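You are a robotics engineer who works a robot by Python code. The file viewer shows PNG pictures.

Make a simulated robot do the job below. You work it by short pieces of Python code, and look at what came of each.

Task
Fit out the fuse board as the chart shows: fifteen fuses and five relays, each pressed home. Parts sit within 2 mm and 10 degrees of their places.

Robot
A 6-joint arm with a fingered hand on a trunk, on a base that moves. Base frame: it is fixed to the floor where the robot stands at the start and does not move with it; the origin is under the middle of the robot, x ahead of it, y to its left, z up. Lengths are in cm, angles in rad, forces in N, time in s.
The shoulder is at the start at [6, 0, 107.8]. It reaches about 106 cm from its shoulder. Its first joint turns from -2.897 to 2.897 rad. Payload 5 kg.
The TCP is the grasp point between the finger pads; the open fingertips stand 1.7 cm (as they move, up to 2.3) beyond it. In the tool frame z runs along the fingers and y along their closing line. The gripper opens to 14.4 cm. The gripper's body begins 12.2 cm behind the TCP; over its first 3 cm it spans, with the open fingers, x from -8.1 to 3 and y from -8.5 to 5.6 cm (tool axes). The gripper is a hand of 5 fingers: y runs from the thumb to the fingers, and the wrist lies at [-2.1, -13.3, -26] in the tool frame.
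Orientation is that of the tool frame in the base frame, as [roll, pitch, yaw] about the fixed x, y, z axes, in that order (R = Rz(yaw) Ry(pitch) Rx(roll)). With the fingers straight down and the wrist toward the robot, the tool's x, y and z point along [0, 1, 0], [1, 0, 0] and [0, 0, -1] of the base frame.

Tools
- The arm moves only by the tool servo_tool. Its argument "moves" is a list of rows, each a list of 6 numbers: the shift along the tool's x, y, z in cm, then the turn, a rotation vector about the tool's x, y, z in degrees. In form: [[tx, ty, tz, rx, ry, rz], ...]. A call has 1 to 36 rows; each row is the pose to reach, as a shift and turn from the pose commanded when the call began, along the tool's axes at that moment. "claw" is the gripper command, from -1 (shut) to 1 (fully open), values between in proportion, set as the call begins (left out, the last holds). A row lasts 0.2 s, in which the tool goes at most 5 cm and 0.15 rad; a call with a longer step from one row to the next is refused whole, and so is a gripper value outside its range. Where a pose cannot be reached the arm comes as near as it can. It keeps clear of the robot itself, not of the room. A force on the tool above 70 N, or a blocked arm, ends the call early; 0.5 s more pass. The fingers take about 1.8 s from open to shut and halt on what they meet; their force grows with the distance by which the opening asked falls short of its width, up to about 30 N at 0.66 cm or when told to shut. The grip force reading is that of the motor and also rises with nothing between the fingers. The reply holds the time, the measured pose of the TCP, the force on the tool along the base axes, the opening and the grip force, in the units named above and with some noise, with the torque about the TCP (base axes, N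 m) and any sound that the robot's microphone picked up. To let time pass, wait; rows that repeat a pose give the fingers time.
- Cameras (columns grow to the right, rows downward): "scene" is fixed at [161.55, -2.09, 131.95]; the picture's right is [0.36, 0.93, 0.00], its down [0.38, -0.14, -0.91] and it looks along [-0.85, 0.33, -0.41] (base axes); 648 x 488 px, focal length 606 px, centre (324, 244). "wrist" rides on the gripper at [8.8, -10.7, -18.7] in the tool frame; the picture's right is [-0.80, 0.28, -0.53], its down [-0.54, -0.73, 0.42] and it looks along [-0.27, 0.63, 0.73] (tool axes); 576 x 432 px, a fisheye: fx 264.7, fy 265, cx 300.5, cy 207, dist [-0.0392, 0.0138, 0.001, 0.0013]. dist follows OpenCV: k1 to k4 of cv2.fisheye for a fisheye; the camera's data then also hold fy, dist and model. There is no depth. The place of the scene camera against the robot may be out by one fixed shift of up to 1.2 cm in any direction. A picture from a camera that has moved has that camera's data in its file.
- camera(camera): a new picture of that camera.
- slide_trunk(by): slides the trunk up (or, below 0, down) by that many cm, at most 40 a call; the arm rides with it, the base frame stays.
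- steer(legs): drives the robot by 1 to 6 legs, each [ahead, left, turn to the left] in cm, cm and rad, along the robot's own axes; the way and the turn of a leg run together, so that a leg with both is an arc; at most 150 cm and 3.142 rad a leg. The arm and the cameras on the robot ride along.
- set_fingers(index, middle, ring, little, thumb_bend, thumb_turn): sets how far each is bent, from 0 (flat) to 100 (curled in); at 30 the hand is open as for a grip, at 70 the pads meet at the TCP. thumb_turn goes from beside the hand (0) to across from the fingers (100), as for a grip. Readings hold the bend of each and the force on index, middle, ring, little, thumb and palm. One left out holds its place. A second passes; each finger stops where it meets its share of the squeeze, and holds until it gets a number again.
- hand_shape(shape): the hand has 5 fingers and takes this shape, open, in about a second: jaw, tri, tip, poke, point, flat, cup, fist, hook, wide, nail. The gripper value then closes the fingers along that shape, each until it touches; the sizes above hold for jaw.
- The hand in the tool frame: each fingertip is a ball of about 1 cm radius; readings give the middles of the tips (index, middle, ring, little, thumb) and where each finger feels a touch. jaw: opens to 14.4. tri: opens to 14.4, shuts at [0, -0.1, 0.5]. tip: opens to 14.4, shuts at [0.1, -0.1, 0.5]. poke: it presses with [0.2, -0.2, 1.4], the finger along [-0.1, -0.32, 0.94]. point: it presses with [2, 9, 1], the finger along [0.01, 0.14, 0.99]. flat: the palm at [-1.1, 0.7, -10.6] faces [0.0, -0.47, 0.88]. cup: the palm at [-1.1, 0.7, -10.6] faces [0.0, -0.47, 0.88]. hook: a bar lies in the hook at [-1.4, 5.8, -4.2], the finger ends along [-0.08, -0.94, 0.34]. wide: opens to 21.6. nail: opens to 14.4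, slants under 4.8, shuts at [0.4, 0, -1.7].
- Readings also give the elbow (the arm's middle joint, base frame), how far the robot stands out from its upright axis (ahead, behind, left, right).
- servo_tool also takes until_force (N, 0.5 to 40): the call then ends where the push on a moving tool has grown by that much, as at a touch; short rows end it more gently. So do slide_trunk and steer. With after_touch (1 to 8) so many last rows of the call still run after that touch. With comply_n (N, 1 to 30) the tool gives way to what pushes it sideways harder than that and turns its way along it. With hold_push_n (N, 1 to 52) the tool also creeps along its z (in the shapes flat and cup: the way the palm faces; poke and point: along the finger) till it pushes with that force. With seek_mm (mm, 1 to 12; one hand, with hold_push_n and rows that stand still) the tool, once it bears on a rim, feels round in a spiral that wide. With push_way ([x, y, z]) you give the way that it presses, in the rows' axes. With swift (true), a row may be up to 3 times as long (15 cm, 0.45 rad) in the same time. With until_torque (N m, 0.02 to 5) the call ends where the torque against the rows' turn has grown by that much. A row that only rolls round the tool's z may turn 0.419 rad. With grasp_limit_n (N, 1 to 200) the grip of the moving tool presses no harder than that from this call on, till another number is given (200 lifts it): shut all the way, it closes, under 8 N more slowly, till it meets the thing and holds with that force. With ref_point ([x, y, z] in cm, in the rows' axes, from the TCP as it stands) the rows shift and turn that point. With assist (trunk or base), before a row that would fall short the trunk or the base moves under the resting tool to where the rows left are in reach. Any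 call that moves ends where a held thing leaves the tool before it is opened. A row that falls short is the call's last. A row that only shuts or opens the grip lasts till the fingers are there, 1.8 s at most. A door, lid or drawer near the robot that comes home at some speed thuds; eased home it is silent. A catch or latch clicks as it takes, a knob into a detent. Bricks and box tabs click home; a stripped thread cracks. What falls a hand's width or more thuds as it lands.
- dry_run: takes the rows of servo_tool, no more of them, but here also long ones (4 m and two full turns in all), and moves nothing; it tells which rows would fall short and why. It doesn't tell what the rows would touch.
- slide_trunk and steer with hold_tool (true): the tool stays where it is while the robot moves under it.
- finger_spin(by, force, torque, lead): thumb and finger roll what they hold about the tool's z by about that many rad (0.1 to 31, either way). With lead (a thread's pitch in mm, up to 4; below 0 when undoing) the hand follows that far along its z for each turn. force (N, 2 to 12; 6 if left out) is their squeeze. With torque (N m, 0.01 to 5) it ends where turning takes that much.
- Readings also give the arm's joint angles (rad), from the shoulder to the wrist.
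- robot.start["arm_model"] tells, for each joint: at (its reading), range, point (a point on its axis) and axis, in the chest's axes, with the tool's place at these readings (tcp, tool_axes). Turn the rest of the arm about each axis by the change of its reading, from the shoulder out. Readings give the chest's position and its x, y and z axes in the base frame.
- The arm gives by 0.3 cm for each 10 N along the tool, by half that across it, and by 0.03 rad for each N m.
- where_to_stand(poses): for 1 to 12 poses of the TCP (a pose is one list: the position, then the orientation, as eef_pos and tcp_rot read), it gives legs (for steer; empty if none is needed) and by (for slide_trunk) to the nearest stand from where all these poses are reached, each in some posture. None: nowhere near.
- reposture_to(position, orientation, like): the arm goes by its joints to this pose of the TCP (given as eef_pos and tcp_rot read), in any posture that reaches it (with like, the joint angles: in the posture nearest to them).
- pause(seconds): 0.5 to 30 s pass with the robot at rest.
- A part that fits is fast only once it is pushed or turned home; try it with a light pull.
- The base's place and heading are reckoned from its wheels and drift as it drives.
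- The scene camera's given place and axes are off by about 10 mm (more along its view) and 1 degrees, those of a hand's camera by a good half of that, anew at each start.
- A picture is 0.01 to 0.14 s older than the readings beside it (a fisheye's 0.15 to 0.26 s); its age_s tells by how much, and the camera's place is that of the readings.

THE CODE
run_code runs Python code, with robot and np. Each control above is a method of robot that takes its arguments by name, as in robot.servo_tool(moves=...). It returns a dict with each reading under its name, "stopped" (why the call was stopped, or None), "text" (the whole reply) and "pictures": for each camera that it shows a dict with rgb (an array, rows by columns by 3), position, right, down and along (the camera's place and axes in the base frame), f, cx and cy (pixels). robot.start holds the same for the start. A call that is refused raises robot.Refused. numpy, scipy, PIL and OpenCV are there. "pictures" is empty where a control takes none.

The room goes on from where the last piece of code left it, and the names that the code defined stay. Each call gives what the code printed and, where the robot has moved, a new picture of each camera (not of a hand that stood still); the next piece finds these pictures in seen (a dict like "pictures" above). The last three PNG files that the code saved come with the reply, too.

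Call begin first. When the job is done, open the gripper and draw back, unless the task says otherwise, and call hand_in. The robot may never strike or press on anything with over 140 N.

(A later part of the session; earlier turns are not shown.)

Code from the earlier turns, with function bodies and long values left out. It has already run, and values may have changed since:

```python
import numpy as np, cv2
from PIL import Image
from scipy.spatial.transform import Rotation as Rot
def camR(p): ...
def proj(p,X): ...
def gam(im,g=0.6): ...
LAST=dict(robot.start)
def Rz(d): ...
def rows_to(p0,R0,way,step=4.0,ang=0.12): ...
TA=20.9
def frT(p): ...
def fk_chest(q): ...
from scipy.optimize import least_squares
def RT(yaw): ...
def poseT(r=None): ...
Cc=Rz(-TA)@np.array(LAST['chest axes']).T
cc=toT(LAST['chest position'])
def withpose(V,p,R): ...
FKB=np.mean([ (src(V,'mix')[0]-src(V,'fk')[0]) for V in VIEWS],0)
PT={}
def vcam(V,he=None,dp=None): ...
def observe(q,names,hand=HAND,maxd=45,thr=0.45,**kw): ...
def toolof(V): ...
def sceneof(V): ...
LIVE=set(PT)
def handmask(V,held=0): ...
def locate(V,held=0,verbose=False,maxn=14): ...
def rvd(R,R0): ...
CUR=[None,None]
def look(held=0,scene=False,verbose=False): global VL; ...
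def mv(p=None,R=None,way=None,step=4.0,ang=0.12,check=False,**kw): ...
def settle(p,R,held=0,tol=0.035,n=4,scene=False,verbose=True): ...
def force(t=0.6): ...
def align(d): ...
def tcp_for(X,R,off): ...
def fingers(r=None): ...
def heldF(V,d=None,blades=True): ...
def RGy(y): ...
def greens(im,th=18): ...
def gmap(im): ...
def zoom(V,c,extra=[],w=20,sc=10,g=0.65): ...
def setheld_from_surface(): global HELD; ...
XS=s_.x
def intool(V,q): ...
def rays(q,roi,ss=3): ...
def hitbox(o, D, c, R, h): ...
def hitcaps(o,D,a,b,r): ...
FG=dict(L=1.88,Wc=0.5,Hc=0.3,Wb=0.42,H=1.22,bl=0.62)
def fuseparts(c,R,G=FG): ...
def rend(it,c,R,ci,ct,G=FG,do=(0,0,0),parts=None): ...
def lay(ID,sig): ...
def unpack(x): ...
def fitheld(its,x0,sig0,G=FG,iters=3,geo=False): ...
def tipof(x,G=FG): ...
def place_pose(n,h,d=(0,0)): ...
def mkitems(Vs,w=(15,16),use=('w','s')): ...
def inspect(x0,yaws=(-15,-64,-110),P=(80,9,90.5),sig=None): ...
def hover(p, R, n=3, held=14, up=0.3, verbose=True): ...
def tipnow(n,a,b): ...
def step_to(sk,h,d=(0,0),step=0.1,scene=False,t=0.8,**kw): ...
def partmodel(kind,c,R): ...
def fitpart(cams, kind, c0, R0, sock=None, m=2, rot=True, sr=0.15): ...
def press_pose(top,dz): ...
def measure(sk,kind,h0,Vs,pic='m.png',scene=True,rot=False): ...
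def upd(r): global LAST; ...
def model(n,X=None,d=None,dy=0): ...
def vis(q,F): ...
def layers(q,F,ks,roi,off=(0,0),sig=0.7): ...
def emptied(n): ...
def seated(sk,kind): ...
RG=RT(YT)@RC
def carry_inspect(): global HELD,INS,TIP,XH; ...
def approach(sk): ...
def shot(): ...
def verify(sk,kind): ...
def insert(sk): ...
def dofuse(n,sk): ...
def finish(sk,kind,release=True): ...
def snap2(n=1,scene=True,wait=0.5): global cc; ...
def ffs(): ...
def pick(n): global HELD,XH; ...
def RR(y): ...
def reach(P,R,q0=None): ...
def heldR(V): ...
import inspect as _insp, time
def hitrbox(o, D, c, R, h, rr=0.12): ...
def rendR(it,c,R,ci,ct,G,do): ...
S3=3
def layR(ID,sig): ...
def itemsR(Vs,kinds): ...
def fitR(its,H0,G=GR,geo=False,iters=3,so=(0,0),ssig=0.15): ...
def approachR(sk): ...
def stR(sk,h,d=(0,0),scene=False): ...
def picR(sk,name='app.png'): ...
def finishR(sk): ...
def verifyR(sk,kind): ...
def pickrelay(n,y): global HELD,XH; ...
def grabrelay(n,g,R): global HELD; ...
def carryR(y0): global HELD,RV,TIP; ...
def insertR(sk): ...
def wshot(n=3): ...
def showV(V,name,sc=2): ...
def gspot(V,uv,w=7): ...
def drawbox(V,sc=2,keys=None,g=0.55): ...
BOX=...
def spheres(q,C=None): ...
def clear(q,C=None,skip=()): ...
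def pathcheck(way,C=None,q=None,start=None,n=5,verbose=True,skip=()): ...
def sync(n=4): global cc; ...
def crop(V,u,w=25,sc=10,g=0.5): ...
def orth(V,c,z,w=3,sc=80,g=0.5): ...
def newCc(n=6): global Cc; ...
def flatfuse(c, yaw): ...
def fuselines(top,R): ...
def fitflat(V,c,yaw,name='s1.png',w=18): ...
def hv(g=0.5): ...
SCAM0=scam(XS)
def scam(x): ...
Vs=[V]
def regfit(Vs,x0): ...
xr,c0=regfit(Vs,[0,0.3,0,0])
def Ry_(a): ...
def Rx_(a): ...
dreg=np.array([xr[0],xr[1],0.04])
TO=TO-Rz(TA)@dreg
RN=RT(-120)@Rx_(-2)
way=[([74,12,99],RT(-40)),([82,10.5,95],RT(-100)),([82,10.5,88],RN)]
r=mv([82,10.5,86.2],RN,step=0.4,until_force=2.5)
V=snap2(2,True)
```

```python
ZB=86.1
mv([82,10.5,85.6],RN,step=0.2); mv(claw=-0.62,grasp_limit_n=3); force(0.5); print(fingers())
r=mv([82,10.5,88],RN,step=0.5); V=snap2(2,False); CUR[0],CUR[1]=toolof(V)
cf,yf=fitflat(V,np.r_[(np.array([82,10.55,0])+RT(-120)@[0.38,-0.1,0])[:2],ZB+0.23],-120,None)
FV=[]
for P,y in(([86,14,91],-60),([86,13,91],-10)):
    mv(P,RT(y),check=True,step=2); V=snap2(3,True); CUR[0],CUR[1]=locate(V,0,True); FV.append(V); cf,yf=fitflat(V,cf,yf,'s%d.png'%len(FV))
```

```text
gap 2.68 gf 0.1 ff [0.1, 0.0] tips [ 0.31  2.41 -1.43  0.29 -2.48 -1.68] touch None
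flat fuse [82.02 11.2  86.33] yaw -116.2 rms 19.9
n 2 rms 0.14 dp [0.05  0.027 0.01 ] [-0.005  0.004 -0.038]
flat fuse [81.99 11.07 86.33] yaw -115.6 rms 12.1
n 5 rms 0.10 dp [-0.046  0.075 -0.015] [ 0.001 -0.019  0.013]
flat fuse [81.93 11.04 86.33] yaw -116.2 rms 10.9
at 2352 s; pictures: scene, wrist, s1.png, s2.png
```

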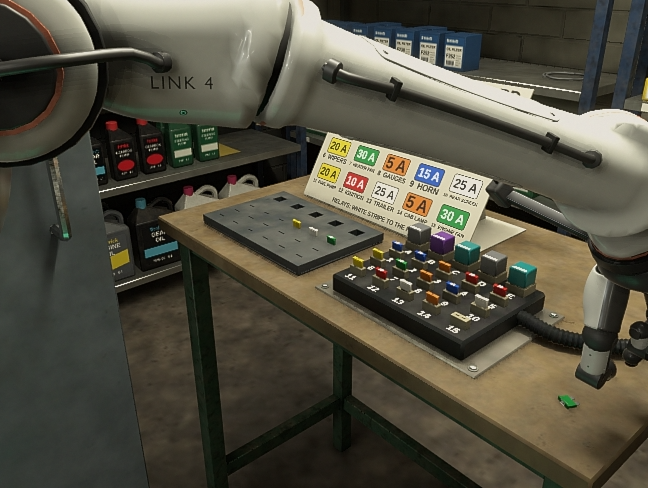

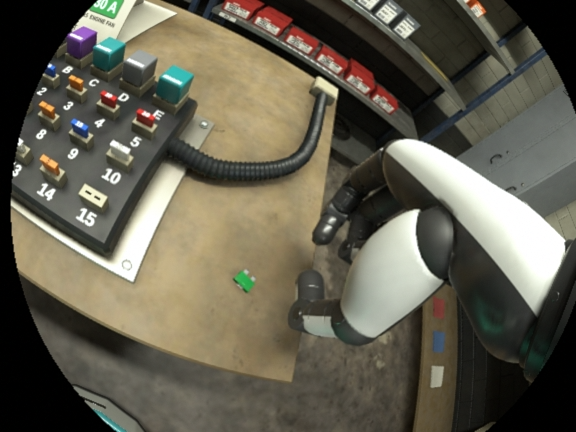

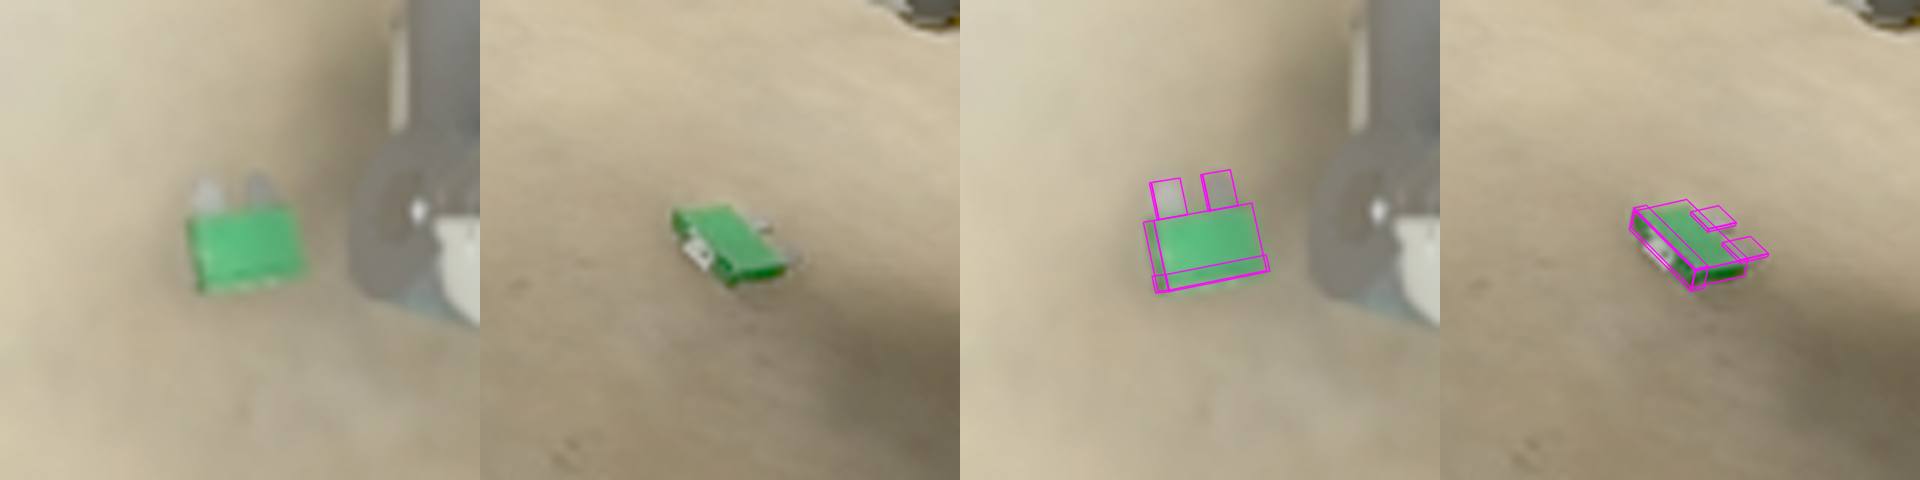

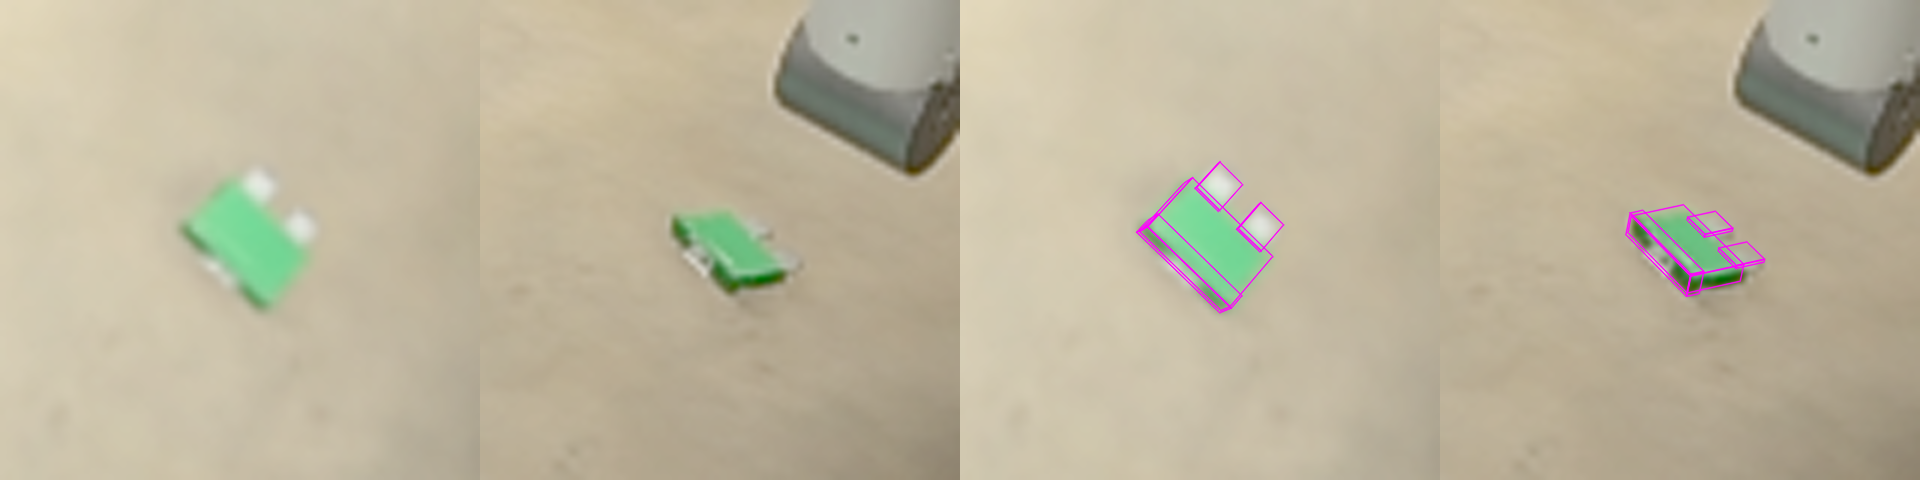

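```python
cf=np.array([81.96,11.06,86.33]); yf=-116.0; chi=yf+180; RK=RT(chi)@Ry_(-45)
def repost(P,Rq,like):
    q,e=reach(P,Rq,like); print('target joints',q,e); assert e<0.05
    q0=np.array(LAST['joint angles']); print(' joint-line clearance',min(clear(q0+(q-q0)*t) for t in np.linspace(0,1,15)))
    r=upd(robot.reposture_to(position=[float(t) for t in frT(P)],orientation=[float(t) for t in Rot.from_matrix(Rz(TA)@Rq).as_euler('xyz')],like=[float(t) for t in q])); print(r['stopped'],r['joint angles']); sync(2)
for P in([82,10,86],[81,8,92],[80,3,104]): print(reach(P,RK,[0.5,0.3,0,1.9,-2.05,-0.8,0.0]))
r=mv([82,3,104],RT(0),check=True); repost([80,3,104],RK,[0.5,0.3,0,1.9,-2.05,-0.8,0.0]); print(rvd(CUR[1],RK))
```

```text
(array([ 0.56,  0.36,  0.  ,  1.9 , -1.52, -0.85,  0.35]), np.float64(0.0))
(array([ 0.57,  0.22,  0.  ,  1.93, -1.63, -0.89,  0.53]), np.float64(0.0))
(array([ 0.61, -0.02,  0.  ,  1.91, -1.81, -1.05,  0.89]), np.float64(0.0))
target joints [ 0.61 -0.02  0.    1.91 -1.81 -1.05  0.89] 0.0
 joint-line clearance (13.6, 'hand0', 'board')
None [0.613, -0.023, 0.0, 1.915, -1.796, -1.056, 0.871]
chest [ 60.06 -59.64  97.51] tool [ 80.08   2.93 104.04] [0.611, -0.023, 0.0, 1.913, -1.799, -1.054, 0.878]
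[0.301 0.015 0.02 ]
at 2359 s; pictures: scene, wrist
```

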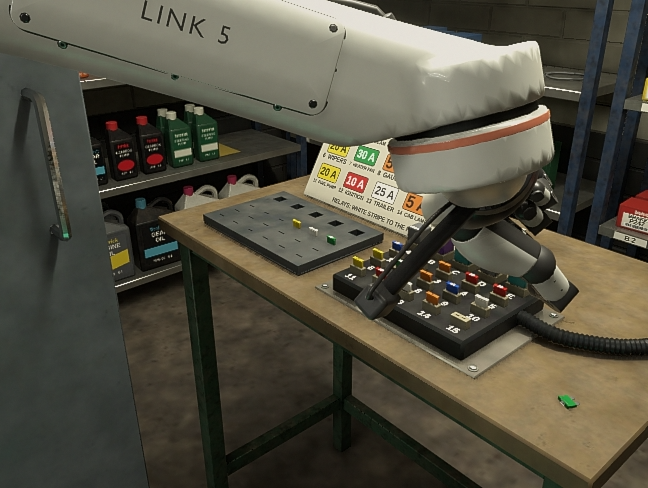

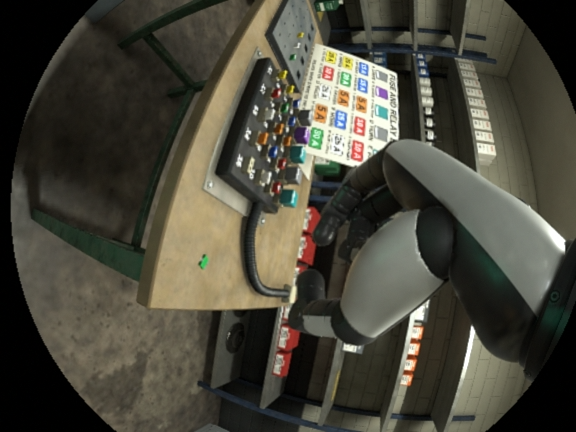

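```python
bh=np.array([np.cos(np.radians(chi)),np.sin(np.radians(chi)),0]); NC=np.array([0.87,-0.1,-0.6])
def ncpose(s,h,Rq): 
    X=cf+bh*s; X[2]=ZB+h; return X-Rq@NC
way=[(ncpose(-2.5,6,RK),RK),(ncpose(-2.5,1.5,RK),RK)]; pathcheck(way,skip=('top','apF','apR','FR'))
r=mv(way=way,check=True,step=2); force(0.6); CUR[0],CUR[1]=poseT()
def touchdown(s,Rq,h0=0.7,lim=2.5):
    r=mv(ncpose(s,h0,Rq),Rq,step=0.4,until_force=2.5); assert not r['stopped']
    for h in np.arange(h0-0.15,-0.8,-0.15):
        mv(ncpose(s,h,Rq),Rq,step=0.2); F=force(0.6); a,b=poseT()
        if F[2]>0.7: print('h %.2f'%h,'NC z %.2f'%((a+b@NC)[2]-ZB),F.round(1),fingers(),[t for t in (LAST.get('touch') or [])[1:4] if t])
        if F[2]>lim: break
    return h
h=touchdown(-2.5,RK,0.9,3.5); V=snap2(2,True); Image.fromarray(zoom(V,toolof(V)[0]+[0,0,0.8],w=60,sc=5)).save('s1.png'); mv(ncpose(-2.5,h+0.9,RK),RK,step=0.3)
```

```text
[81.2  9.8 92.3] [ 0.55  0.26  0.    1.88 -1.65 -0.88  0.56] ((2.7, 'hand3', 'board'), np.float64(0.0))
[81.2  9.8 87.8] [ 0.55  0.32  0.    1.91 -1.55 -0.85  0.4 ] ((0.5, 'hand3', 'board'), np.float64(0.0))
h -0.15 NC z -0.04 [-0.3  0.2  2. ] gap 2.80 gf 0.1 ff [2.1, 0.5] tips [ 0.41  2.4  -1.61  0.38 -2.44 -1.81] touch [[0.89, 1.86, -0.66], [0.95, -1.8, -0.72]] []
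h -0.30 NC z -0.03 [ 0.  -0.9  6.3] gap 2.79 gf 0.1 ff [1.2, 5.3] tips [ 0.32  2.4  -1.57  0.38 -2.44 -1.81] touch [[0.77, 1.91, -0.49], [1.11, -1.73, -0.67]] []
at 2374 s; pictures: scene, wrist, s1.png
```

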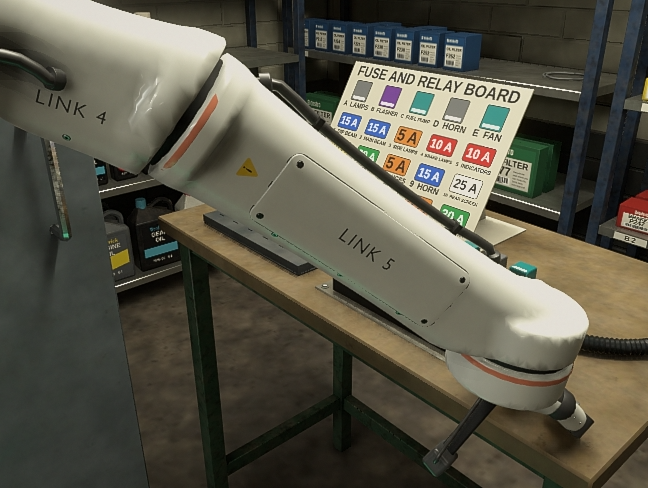

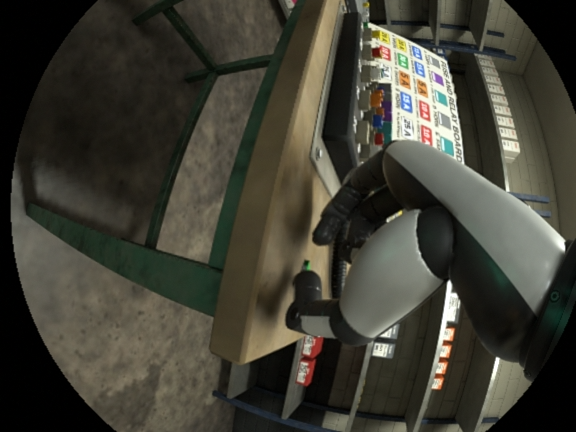

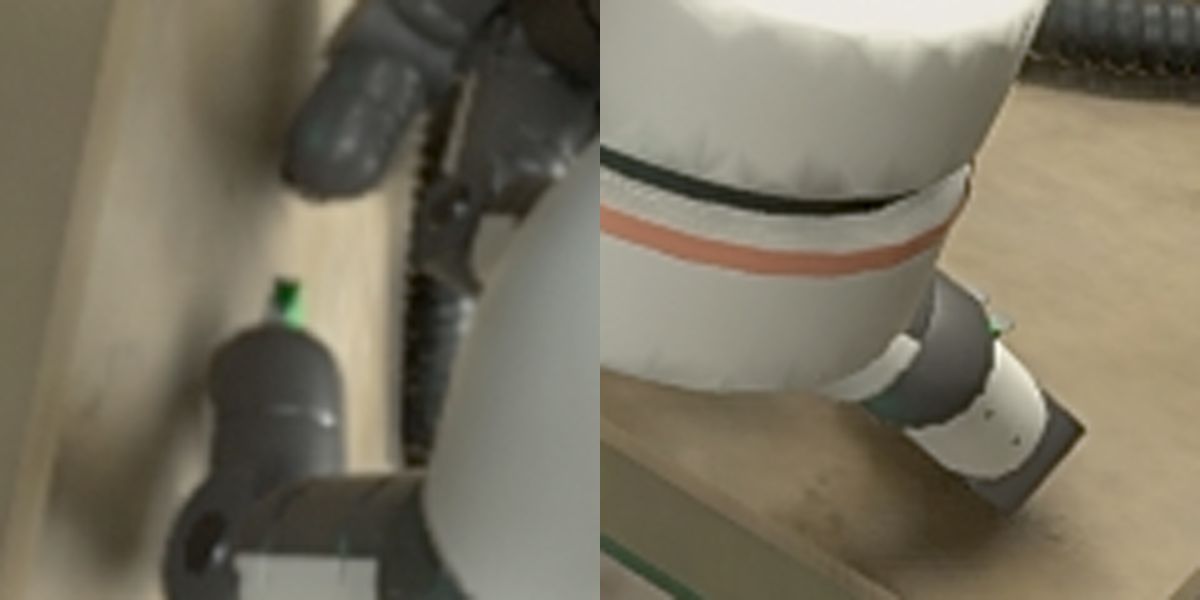

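```python
lh=np.array([-bh[1],bh[0],0]); NC=np.array([0.87,-0.08,-0.6])
def ncnow(n=3):
    V=snap2(n,False); a,b=toolof(V); X=a+b@NC; return np.array([(X-cf)@bh,(X-cf)@lh,X[2]-ZB]),V
force(0.5); CUR[0],CUR[1]=poseT(); r=mv(ncpose(-0.57,0.7,RK),RK,step=0.5,until_force=2.5); print(r['stopped'])
tg=np.array([-0.57,0,0.08])
for i in range(8):
    mv(way=[(ncpose(-0.57,0.45,RK),RK),(ncpose(-0.57,0.08,RK),RK)],step=0.25); e,V=ncnow(); F=force(0.5); print(i,e.round(2),F.round(1),rvd(toolof(V)[1],RK).round(1))
    if abs(e[0]-e[2]+0.65)<0.05 and -0.02<e[2]<0.14 and abs(e[1])<0.12: break
    d=e-tg; CUR[0]=CUR[0]+0.6*(bh*d[0]+lh*d[1]+[0,0,d[2]])
V=snap2(2,True); Image.fromarray(np.hstack([zoom(V,cf,x,w=30,sc=6) for x in([],[fuselines(*flatfuse(cf,yf))])])).save('s1.png')
```

```text
None
0 [-0.73  0.07  0.03] [0.4 0.1 1.2] [0.3 0.  0.1]
1 [-0.45 -0.08  0.04] [ 0.  -0.2  0.2] [0.3 0.  0. ]
2 [-0.67  0.11  0.07] [-0.   0.  -0.4] [0.3 0.  0. ]
3 [-0.52 -0.06 -0.  ] [-0.1 -0.3  0.5] [0.3 0.1 0. ]
4 [-0.59  0.11  0.11] [-0.4  0.1  0.1] [0.3 0.1 0.1]
5 [-0.53 -0.02  0.08] [-0.  -0.2 -0.2] [0.4 0.1 0. ]
at 2396 s; pictures: scene, wrist, s1.png
```

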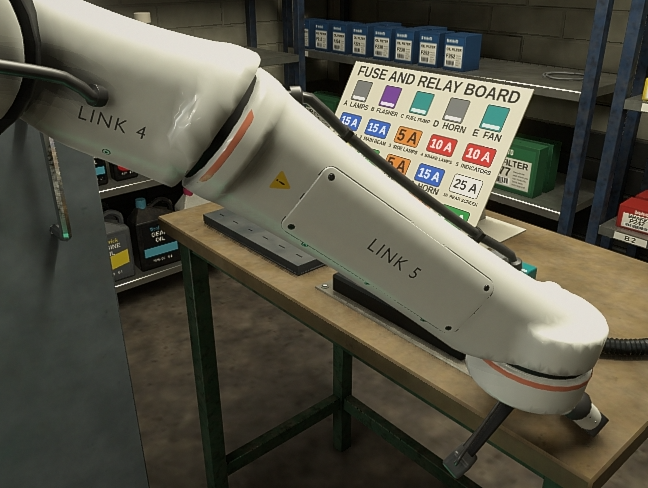

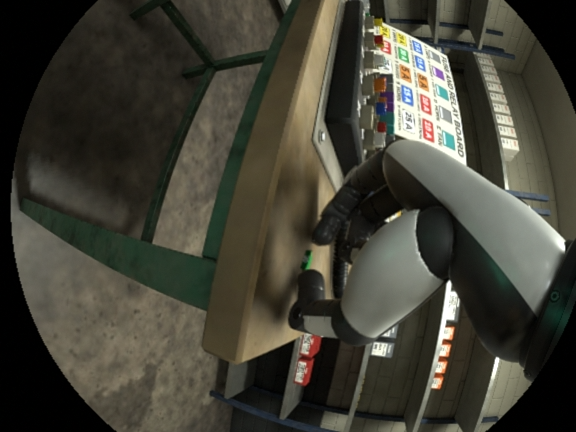

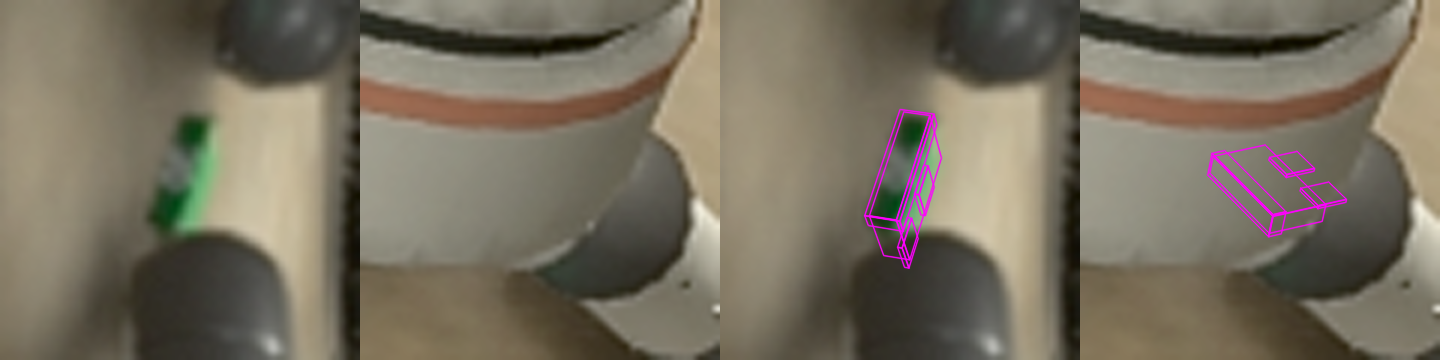

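```python
a0,b0=toolof(V); tp_,R_=flatfuse(cf,yf); HELD=(b0.T@(tp_-a0),b0.T@R_); print(HELD)
def heldL(V):
    tp,tR=toolof(V); return fuselines(tp+tR@HELD[0],tR@HELD[1])
def hpic(scene=False,w=24,sc=7,g=0.6):
    V=snap2(2,scene); X=toolof(V)[0]+toolof(V)[1]@(HELD[0]+HELD[1]@[0,0,-0.6]); return np.hstack([zoom(V,X,x,w=w,sc=sc,g=g) for x in([],[heldL(V)])])
def touches(n=4):
    T=[]
    for i in range(n):
        force(0.5); t=LAST.get('touch')
        if t and t[0] and t[4]: T.append([t[0],t[4]])
    if not T: print('no touches',fingers()); return
    T=np.mean(T,0); print('touch (tool)',T.ravel().round(2),'in fuse',((T-HELD[0])@HELD[1]).ravel().round(2),ffs(),np.array(LAST['fingertips'])[[0,4]].ravel()); return T
p0=CUR[0].copy(); r=mv(claw=-1,grasp_limit_n=3); print(force(0.6).round(1),fingers()); touches(); ims=[hpic()]
if min(ffs())>1:
    mv(p0+[0,0,0.8],RK,step=0.4); print(force(0.6).round(1),fingers()); touches(); ims.append(hpic())
Image.fromarray(np.vstack(ims)).save('s1.png')
```

```text
(array([ 0.807, -0.064, -0.75 ]), array([[-0.002, -0.711,  0.704],
       [-1.   ,  0.004,  0.001],
       [-0.003, -0.704, -0.711]]))
[0.2 0.2 0.8] gap 0.87 gf 3.1 ff [3.5, 3.1] tips [ 0.57  1.35 -1.48  0.32 -1.89 -1.72] touch [[0.6, 0.68, -0.66], [0.65, -1.23, -0.66]]
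touch (tool) [ 0.61  0.7  -0.58  0.62 -1.21 -0.7 ] in fuse [-0.76  0.02 -0.26  1.15  0.1  -0.16] [3.7, 3.1] [ 0.57  1.35 -1.48  0.32 -1.89 -1.72]
[0.1 0.2 0.1] gap 0.86 gf 3.0 ff [3.1, 3.0] tips [ 0.57  1.35 -1.48  0.32 -1.89 -1.72] touch [[0.55, 0.76, -0.6], [0.6, -1.2, -0.72]]
touch (tool) [ 0.48  0.7  -0.61  0.59 -1.16 -0.68] in fuse [-0.76  0.14 -0.33  1.1   0.1  -0.21] [3.1, 2.9] [ 0.57  1.35 -1.48  0.32 -1.89 -1.72]
at 2405 s; pictures: scene, wrist, s1.png
```

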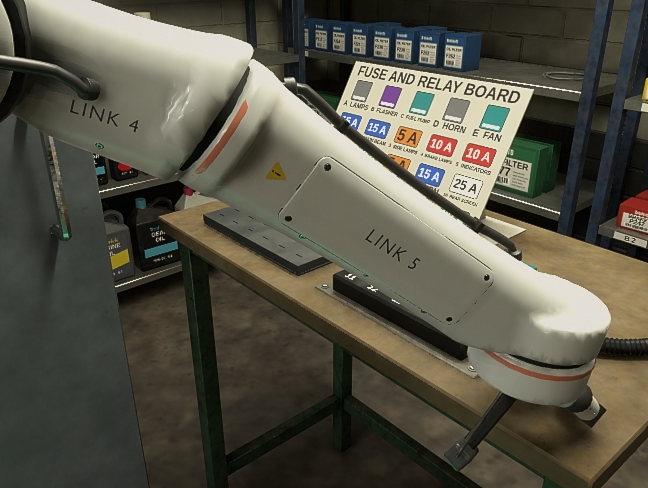

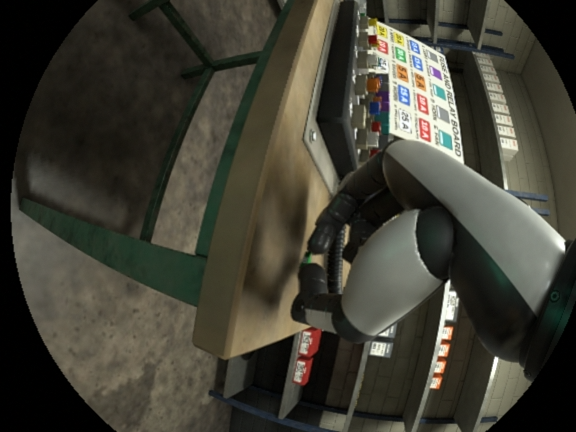

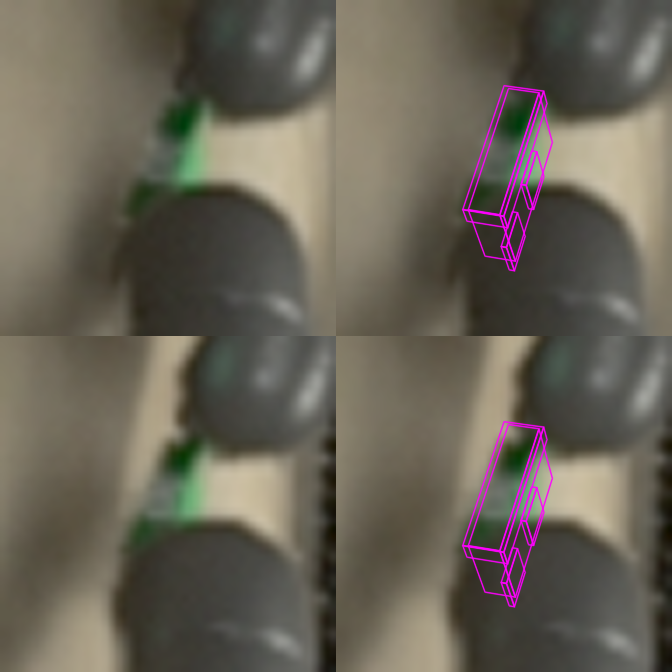

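```python
HELD[0][1]=-0.24
mv(claw=-1,grasp_limit_n=5); force(3); touches(); ims=[hpic()]; assert min(ffs())>3
way=[(CUR[0]+[0,0,4],RK),([80,9,102],RK)]; r=mv(way=way,check=True,step=2); print(fingers()); assert min(ffs())>3
repost([80,9,102],RT(-15),[0.35,0.2,0,1.6,-0.1,0.8,-0.3]); touches(2); ims.append(hpic())
Image.fromarray(np.vstack(ims)).save('s1.png')
```

```text
touch (tool) [ 0.55  0.72 -0.6   0.62 -1.18 -0.66] in fuse [-0.96  0.08 -0.29  0.95  0.07 -0.19] [5.5, 5.5] [ 0.42  1.39 -1.43  0.32 -1.71 -1.82]
gap 0.71 gf 4.9 ff [5.3, 5.0] tips [ 0.43  1.39 -1.39  0.17 -1.89 -1.79] touch [[0.25, 0.69, -0.46], [0.63, -1.08, -0.69]]
target joints [ 0.36  0.22  0.    1.53 -0.15  0.88 -0.37] 0.0
 joint-line clearance (11.2, 'hand2', 'board')
Traceback (most recent call last):
  File "code132", line 4, in <module>
    repost([80,9,102],RT(-15),[0.35,0.2,0,1.6,-0.1,0.8,-0.3]); touches(2); ims.append(hpic())
    ~~~~~~^^^^^^^^^^^^^^^^^^^^^^^^^^^^^^^^^^^^^^^^^^^^^^^^^^^
  File "code128", line 5, in repost
    r=upd(robot.reposture_to(position=[float(t) for t in frT(P)],orientation=[float(t) for t in Rot.from_matrix(Rz(TA)@Rq).as_euler('xyz')],like=[float(t) for t in q])); print(r['stopped'],r['joint angles']); sync(2)
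          ~~~~~~~~~~~~~~~~~~^^^^^^^^^^^^^^^^^^^^^^^^^^^^^^^^^^^^^^^^^^^^^^^^^^^^^^^^^^^^^^^^^^^^^^^^^^^^^^^^^^^^^^^^^^^^^^^^^^^^^^^^^^^^^^^^^^^^^^^^^^^^^^^^^^^^^^^^^^^
Refused: it found no way there; nothing moved
at 2414 s; pictures: scene, wrist
```

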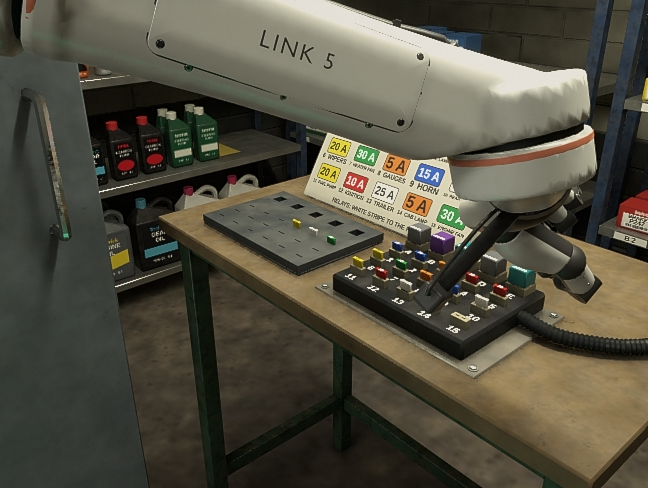

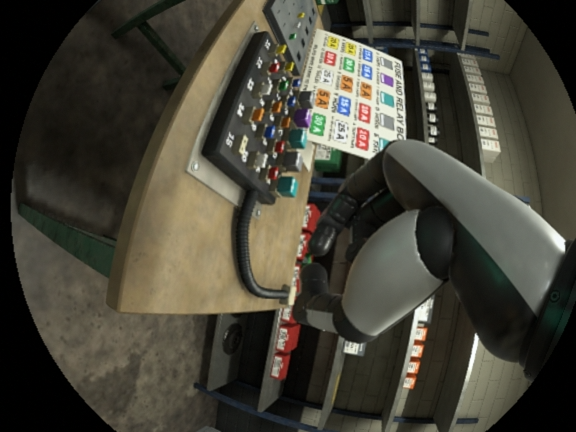

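```python
r=mv(ncpose(-0.57,1.6,RK),RK,step=2,check=True); print(fingers()); touches(3); ims.append(hpic()); force(5); touches(3); ims.append(hpic())
Image.fromarray(np.vstack(ims)).save('s1.png')
```

```text
gap 0.72 gf 4.6 ff [4.9, 4.7] tips [ 0.37  1.3  -1.54  0.33 -1.89 -1.71] touch [[0.37, 0.67, -0.58], [0.61, -1.23, -0.59]]
touch (tool) [ 0.4   0.73 -0.6   0.61 -1.2  -0.62] in fuse [-0.97  0.19 -0.4   0.96  0.04 -0.24] [5.0, 4.5] [ 0.37  1.3  -1.54  0.33 -1.89 -1.71]
touch (tool) [ 0.46  0.71 -0.49  0.7  -1.21 -0.58] in fuse [-0.95  0.07 -0.43  0.97 -0.04 -0.19] [5.2, 5.1] [ 0.37  1.3  -1.54  0.33 -1.89 -1.71]
at 2426 s; pictures: scene, wrist, s1.png
```

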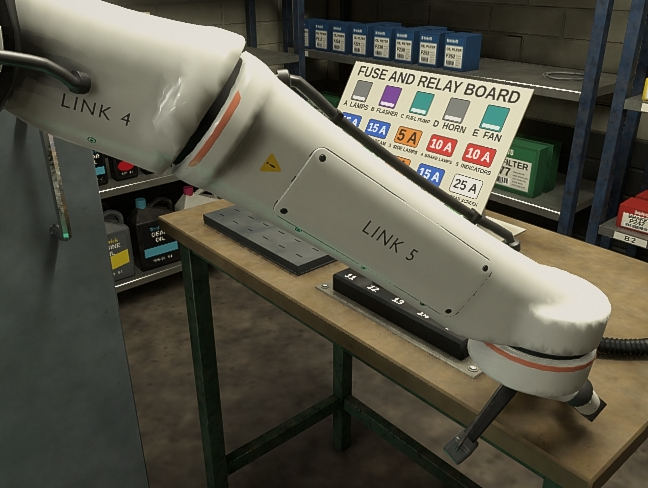

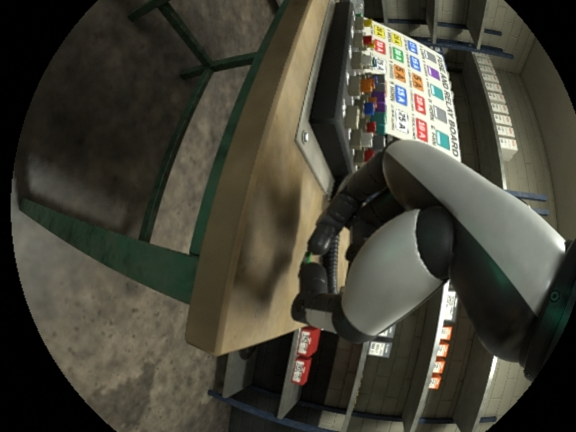

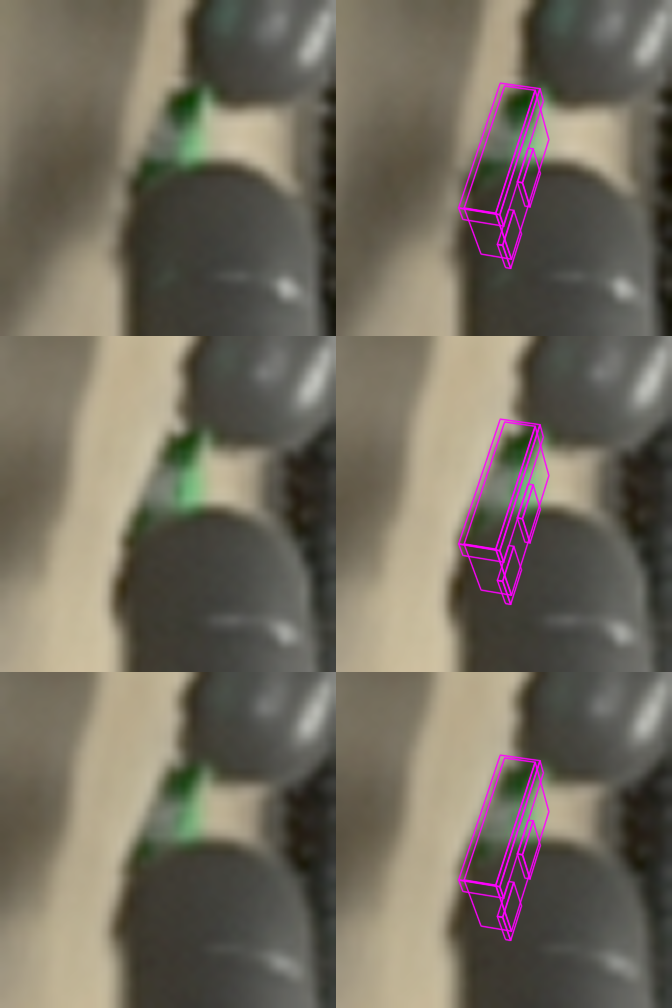

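```python
def wristway(P,w0,w1,n):
    q=np.array(LAST['joint angles'],float); way=[]; qs=[]
    for t in np.linspace(0,1,n+1)[1:]:
        q[4:]=np.array(w0)*(1-t)+np.array(w1)*t
        def f(x): qq=q.copy(); qq[[0,1,3]]=x; return Cc@fk_chest(qq)[0]+cc+FKB-P
        q[[0,1,3]]=least_squares(f,q[[0,1,3]]).x; way.append((np.array(P,float),Cc@fk_chest(q)[1])); qs.append(q.copy())
    return way,qs
P=np.array([82,10,92.5]); r=mv(P,RK,step=1.5,check=True); force(0.5); w0=LAST['joint angles'][4:]; print(w0)
way,qs=wristway(P,w0,[w0[0],0.45,w0[2]],22); print(qs[-1].round(2),way[-1][1].round(2),min(clear(q,skip=('top','apF','apR','FR')) for q in qs),min(min(s[0][2]-s[1] for s in spheres(q)) for q in qs))
print(robot.dry_run(moves=rows_to(CUR[0],CUR[1],way,4,0.12))['text'])
for k in(0,11):
    r=mv(way=way[k:k+11],check=True); print(r['stopped'],r['joint angles'],qs[k+10].round(2),fingers())
```

```text
[-1.644, -0.894, 0.555]
[ 0.14  0.22  0.    1.94 -1.64  0.45  0.56] [[-0.63 -0.2   0.75]
 [-0.15  0.98  0.14]
 [-0.76 -0.02 -0.65]] (3.5, 'hand3', 'board') 89.02457848711443
every row is in reach
fingertips at the last pose, as now bent (base frame): [[117.9, 43.9, 93.0], [115.4, 40.3, 98.7], [116.3, 40.5, 101.1], [116.7, 40.8, 102.8], [119.4, 41.1, 93.5]]
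None [0.361, 0.157, 0.0, 2.005, -1.592, -0.22, 0.504] [ 0.36  0.16  0.    2.   -1.64 -0.22  0.56] gap 0.71 gf 5.1 ff [5.2, 5.0] tips [ 0.54  1.26 -1.52  0.32 -1.94 -1.63] touch [[0.49, 0.76, -0.44], [0.73, -1.15, -0.61]]
Traceback (most recent call last):
  File "code134", line 12, in <module>
    r=mv(way=way[k:k+11],check=True); print(r['stopped'],r['joint angles'],qs[k+10].round(2),fingers())
  File "code28", line 11, in mv
    if not t.startswith('every row'): raise Exception(t)
                                      ^^^^^^^^^^^^^^^^^^
Exception: would fall short: row 5, 6, 7 (row 5: the arm can't take that pose from this posture; short by 0.0 cm and 0.052 rad; another posture of the arm reaches the last pose; with assist the robot looks for a place from which the rows are in reach)
fingertips at the last pose, as now bent (base frame): [[117.9, 43.8, 93.1], [115.4, 40.3, 98.7], [116.3, 40.5, 101.1], [116.7, 40.8, 102.8], [119.6, 41.1, 93.4]]
at 2430 s; pictures: scene, wrist
```

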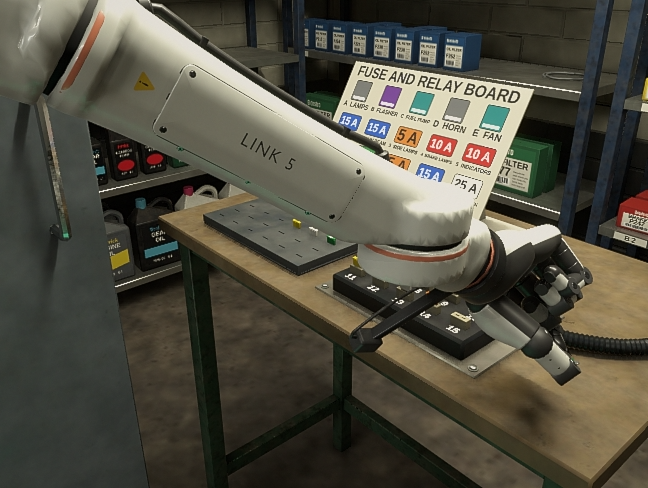

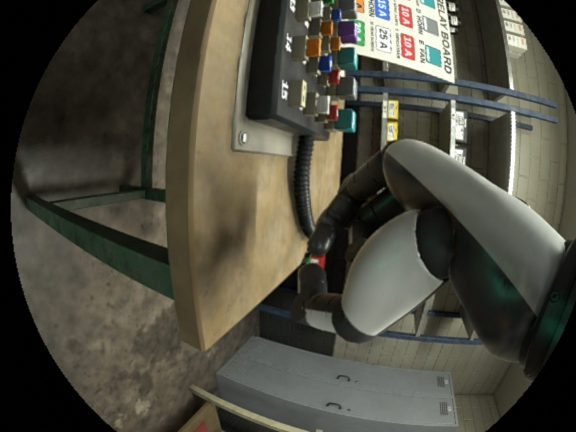

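```python
repost([82,10,93.5],way[19][1],qs[19]); print(fingers()); assert min(ffs())>3
w2=[([82,10,94],RT(-15)@Ry_(-25)),([80,9,92],RT(-15))]; pathcheck(w2,skip=('top','apF','apR','FR'))
r=mv(way=w2,check=True,step=2); print(r['joint angles'],fingers())
IV=[]
for y in(-15,-50,-85):
    mv([80,9,90],RT(y),check=True); V=snap2(3,True); CUR[0],CUR[1]=locate(V,14); IV.append(V); print(y,CUR[0].round(2),len(V['O']),ffs())
def hz(V,w=20,sc=8):
    X=toolof(V)[0]+toolof(V)[1]@(HELD[0]+HELD[1]@[0,0,-0.8]); return np.hstack([zoom(V,X,x,w=w,sc=sc) for x in([],[heldL(V)])])
Image.fromarray(np.vstack([hz(V) for V in IV])).save('s1.png'); touches(2)
```

```text
target joints [ 0.18  0.18  0.    1.96 -1.57  0.33  0.48] 0.0
 joint-line clearance (3.4, 'hand3', 'board')
None [0.178, 0.188, 0.0, 1.955, -1.552, 0.332, 0.459]
chest [ 60.03 -59.6   97.51] tool [81.94  9.95 93.56] [0.178, 0.188, 0.0, 1.955, -1.553, 0.332, 0.459]
gap 0.71 gf 4.3 ff [5.2, 4.9] tips [ 0.54  1.26 -1.52  0.32 -1.94 -1.63] touch [[0.55, 0.71, -0.66], [0.72, -1.16, -0.54]]
[82. 10. 94.] [ 0.19  0.3   0.    1.65 -0.89  0.75  0.19] ((5.7, 'hand2', 'cond'), np.float64(0.0))
[80.  9. 92.] [ 0.37  0.27  0.    1.7  -0.04  0.61 -0.34] ((5.7, 'hand0', 'cond'), np.float64(0.0))
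[0.367, 0.276, 0.0, 1.7, -0.037, 0.604, -0.337] gap 0.71 gf 5.0 ff [5.0, 4.8] tips [ 0.54  1.26 -1.52  0.32 -1.94 -1.63] touch [[0.49, 0.68, -0.51], [0.63, -1.15, -0.59]]
-15 [80.02  9.03 89.93] 6 [5.0, 5.0]
-50 [80.    9.1  89.93] 8 [5.0, 4.8]
-85 [80.    8.97 90.06] 4 [5.0, 4.8]
touch (tool) [ 0.5   0.68 -0.53  0.7  -1.16 -0.61] in fuse [-0.91  0.07 -0.38  0.92 -0.03 -0.17] [4.8, 4.8] [ 0.38  1.29 -1.59  0.41 -1.92 -1.64]
at 2445 s; pictures: scene, wrist, s1.png
```

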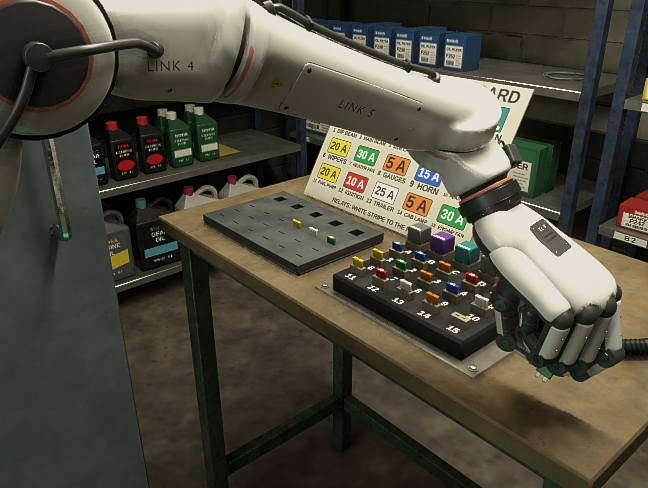

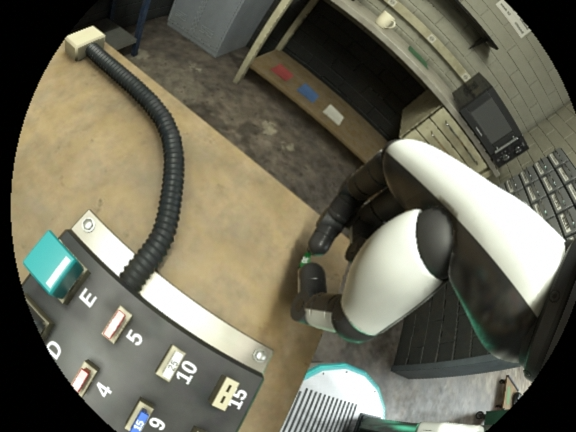

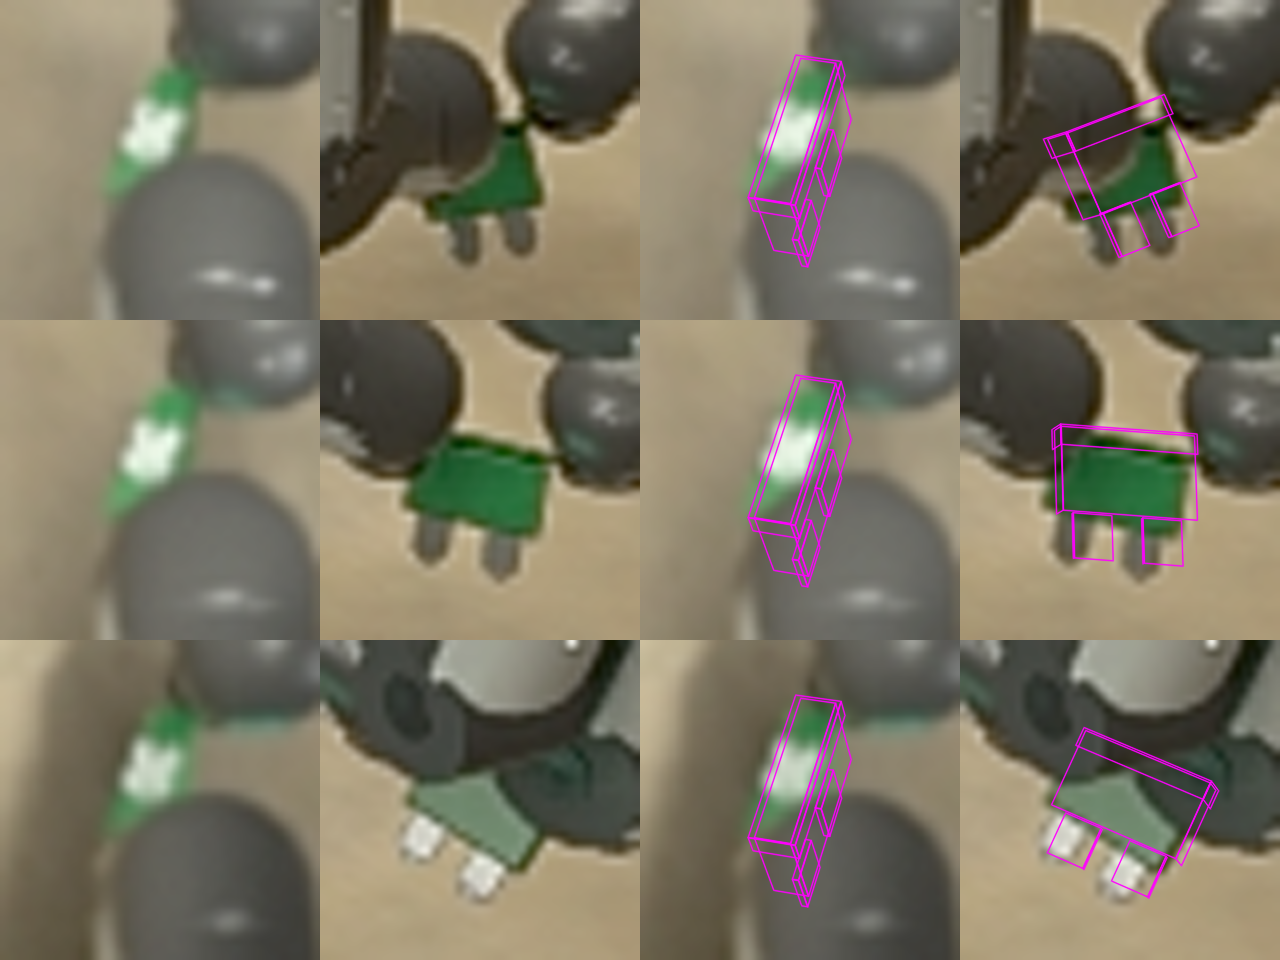

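```python
for Rq in(RT(22),RT(-10)@Ry_(22),RT(-125)@Ry_(-8)):
    try: mv([80,9,91],Rq,check=True)
    except Exception as e: print(str(e)[:200]); continue
    V=snap2(3,True); CUR[0],CUR[1]=locate(V,14); IV.append(V); print(CUR[0].round(2),len(V['O']),ffs())
def rendF(it,c,R,ci,ct,do):
    o=it['o']+do; D=it['D']; T=np.full(D.shape[:2],np.inf); ID=np.zeros(D.shape[:2],int)
    for k,(a,dr,r) in enumerate(((ci,[0.35,2.4,-0.7],0.93),(ct,[0,-2.8,-0.3],1.08))):
        t=hitcaps(o,D,a,a+dr,r); m=t<T; T[m]=t[m]; ID[m]=1+k
    for cc_,h,base in fuseparts(c,R,FG):
        t,ax=hitbox(o,D,cc_,R,h); m=t<T; T[m]=t[m]; ID[m]=base+(ax[m] if base==3 else 0)
    t,ax=hitbox(o,D,c,R,np.array([0.36,0.21,0.01])); m=t<T; T[m]=t[m]; ID[m]=7
    return ID
def itemsF(Vs,kinds):
    its=[]; X=HELD[0]+HELD[1]@[0,0,-0.9]
    for V,kind in zip(Vs,kinds):
        q=intool(V,vcam(V) if kind=='w' else sceneof(V)); k=proj(q,X)[0].astype(int); ww=18; roi=(k[0]-ww,k[1]-ww,k[0]+ww,k[1]+ww)
        its.append(dict(q=q,kind=kind,roi=roi,o=q['position'],D=rays(q,roi,S3),I=q['rgb'][roi[1]:roi[3],roi[0]:roi[2]].astype(float),sig=0.85 if kind=='w' else 0.55))
    return its
def fitF(its,H0,iters=4,so=(0.02,0.03),ssig=0.04,name='held.png'):
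    T=np.array(LAST['fingertips']); n=len(its)
    x=np.r_[H0[0],0,0,0,T[0],T[4],so,np.zeros(2*n)]; xp=x.copy(); sg=np.r_[[0.2]*3,[0.4]*3,[0.1]*6,ssig,ssig,[0.035]*(2*n)]
    def un(x): return x[:3],Rot.from_rotvec(x[3:6]/2).as_matrix()@H0[1],x[6:9],x[9:12]
    def one(x,j,full=False):
        it=its[j]; s=it['kind']=='s'; oo=(x[14+2*j:16+2*j]+x[12:14]) if s else x[14+2*j:16+2*j]*0.1
        L=layR(rendF(it,*un(x),it['q']['right']*oo[0]+it['q']['down']*oo[1]),it['sig'])
        if full=='mask':
            f=L[...,3:].sum(-1)>0.25; it['mk']=cv2.dilate(f.astype(np.uint8),cv2.getStructuringElement(cv2.MORPH_ELLIPSE,(7,7)))>0
        A=L[it['mk']]; I=it['I'][it['mk']]; mu=I.mean(0); col=np.linalg.solve(A.T@A+0.05*np.eye(A.shape[1]),A.T@(I-mu))
        if full: return L@col+mu
        return ((A@col+mu-I)/12).ravel()*0.3
    for k in range(iters):
        for j in range(n): one(x,j,'mask')
        for kk in range(3):
            r=[one(x,j) for j in range(n)]; r0=np.concatenate(r); J=np.zeros((len(r0),len(x))); ofs=np.r_[0,np.cumsum([len(a) for a in r])]
            for i in range(len(x)):
                h=0.035; d=np.zeros(len(x)); d[i]=h
                for j in range(n):
                    if 14<=i and (i-14)//2!=j: continue
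                    J[ofs[j]:ofs[j+1],i]=(one(x+d,j)-one(x-d,j))/(2*h)
            w=1/np.sqrt(1+(r0/0.5)**2); Hh=J.T@(J*w[:,None])+np.diag(1/sg**2); dx=-np.linalg.solve(Hh,J.T@(w*r0)+(x-xp)/sg**2); x=x+np.clip(dx,-0.12,0.12)
            if np.abs(dx).max()<0.005: break
        if kk==0: break
    pics=[np.vstack([it['I'],np.where(it['mk'][...,None],one(x,j,True),it['I']*0.4)]) for j,it in enumerate(its)]
    Image.fromarray(np.hstack([cv2.resize(gam(np.clip(p,0,255),0.7),(216,432),interpolation=cv2.INTER_CUBIC) for p in pics])).save(name)
    c,R,_,_=un(x); print('top',c.round(3),'turn in fuse axes',(H0[1].T@np.degrees(x[3:6]/2)).round(1),'tip',(c+R@[0,0,-1.8]).round(3),'tips',x[6:12].round(2),x[12:].round(2))
    return (c.copy(),R),x
HP0=HELD; t0=time.time()
H1,x1=fitF(itemsF([IV[1]]+IV[:3],'wsss'),HELD); print(time.time()-t0); HELD=H1
Image.fromarray(np.vstack([hz(V) for V in IV[3:]])).save('s1.png')
```

```text
[80.03  8.97 91.  ] 2 [4.6, 4.6]
[79.94  8.97 91.04] 6 [5.1, 4.9]
no features
[80.07  9.12 91.02] 0 [4.5, 4.6]
top [ 0.762 -0.258 -0.673] turn in fuse axes [-9.5 -8.2  1.7] tip [-0.267 -0.52   0.781] tips [ 0.15  1.16 -1.41  0.35 -1.77 -1.48] [-0.   -0.01  0.02  0.02 -0.05 -0.03 -0.01  0.01  0.05 -0.01]
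32.19934701919556
at 2459 s; pictures: scene, wrist, held.png, s1.png
```

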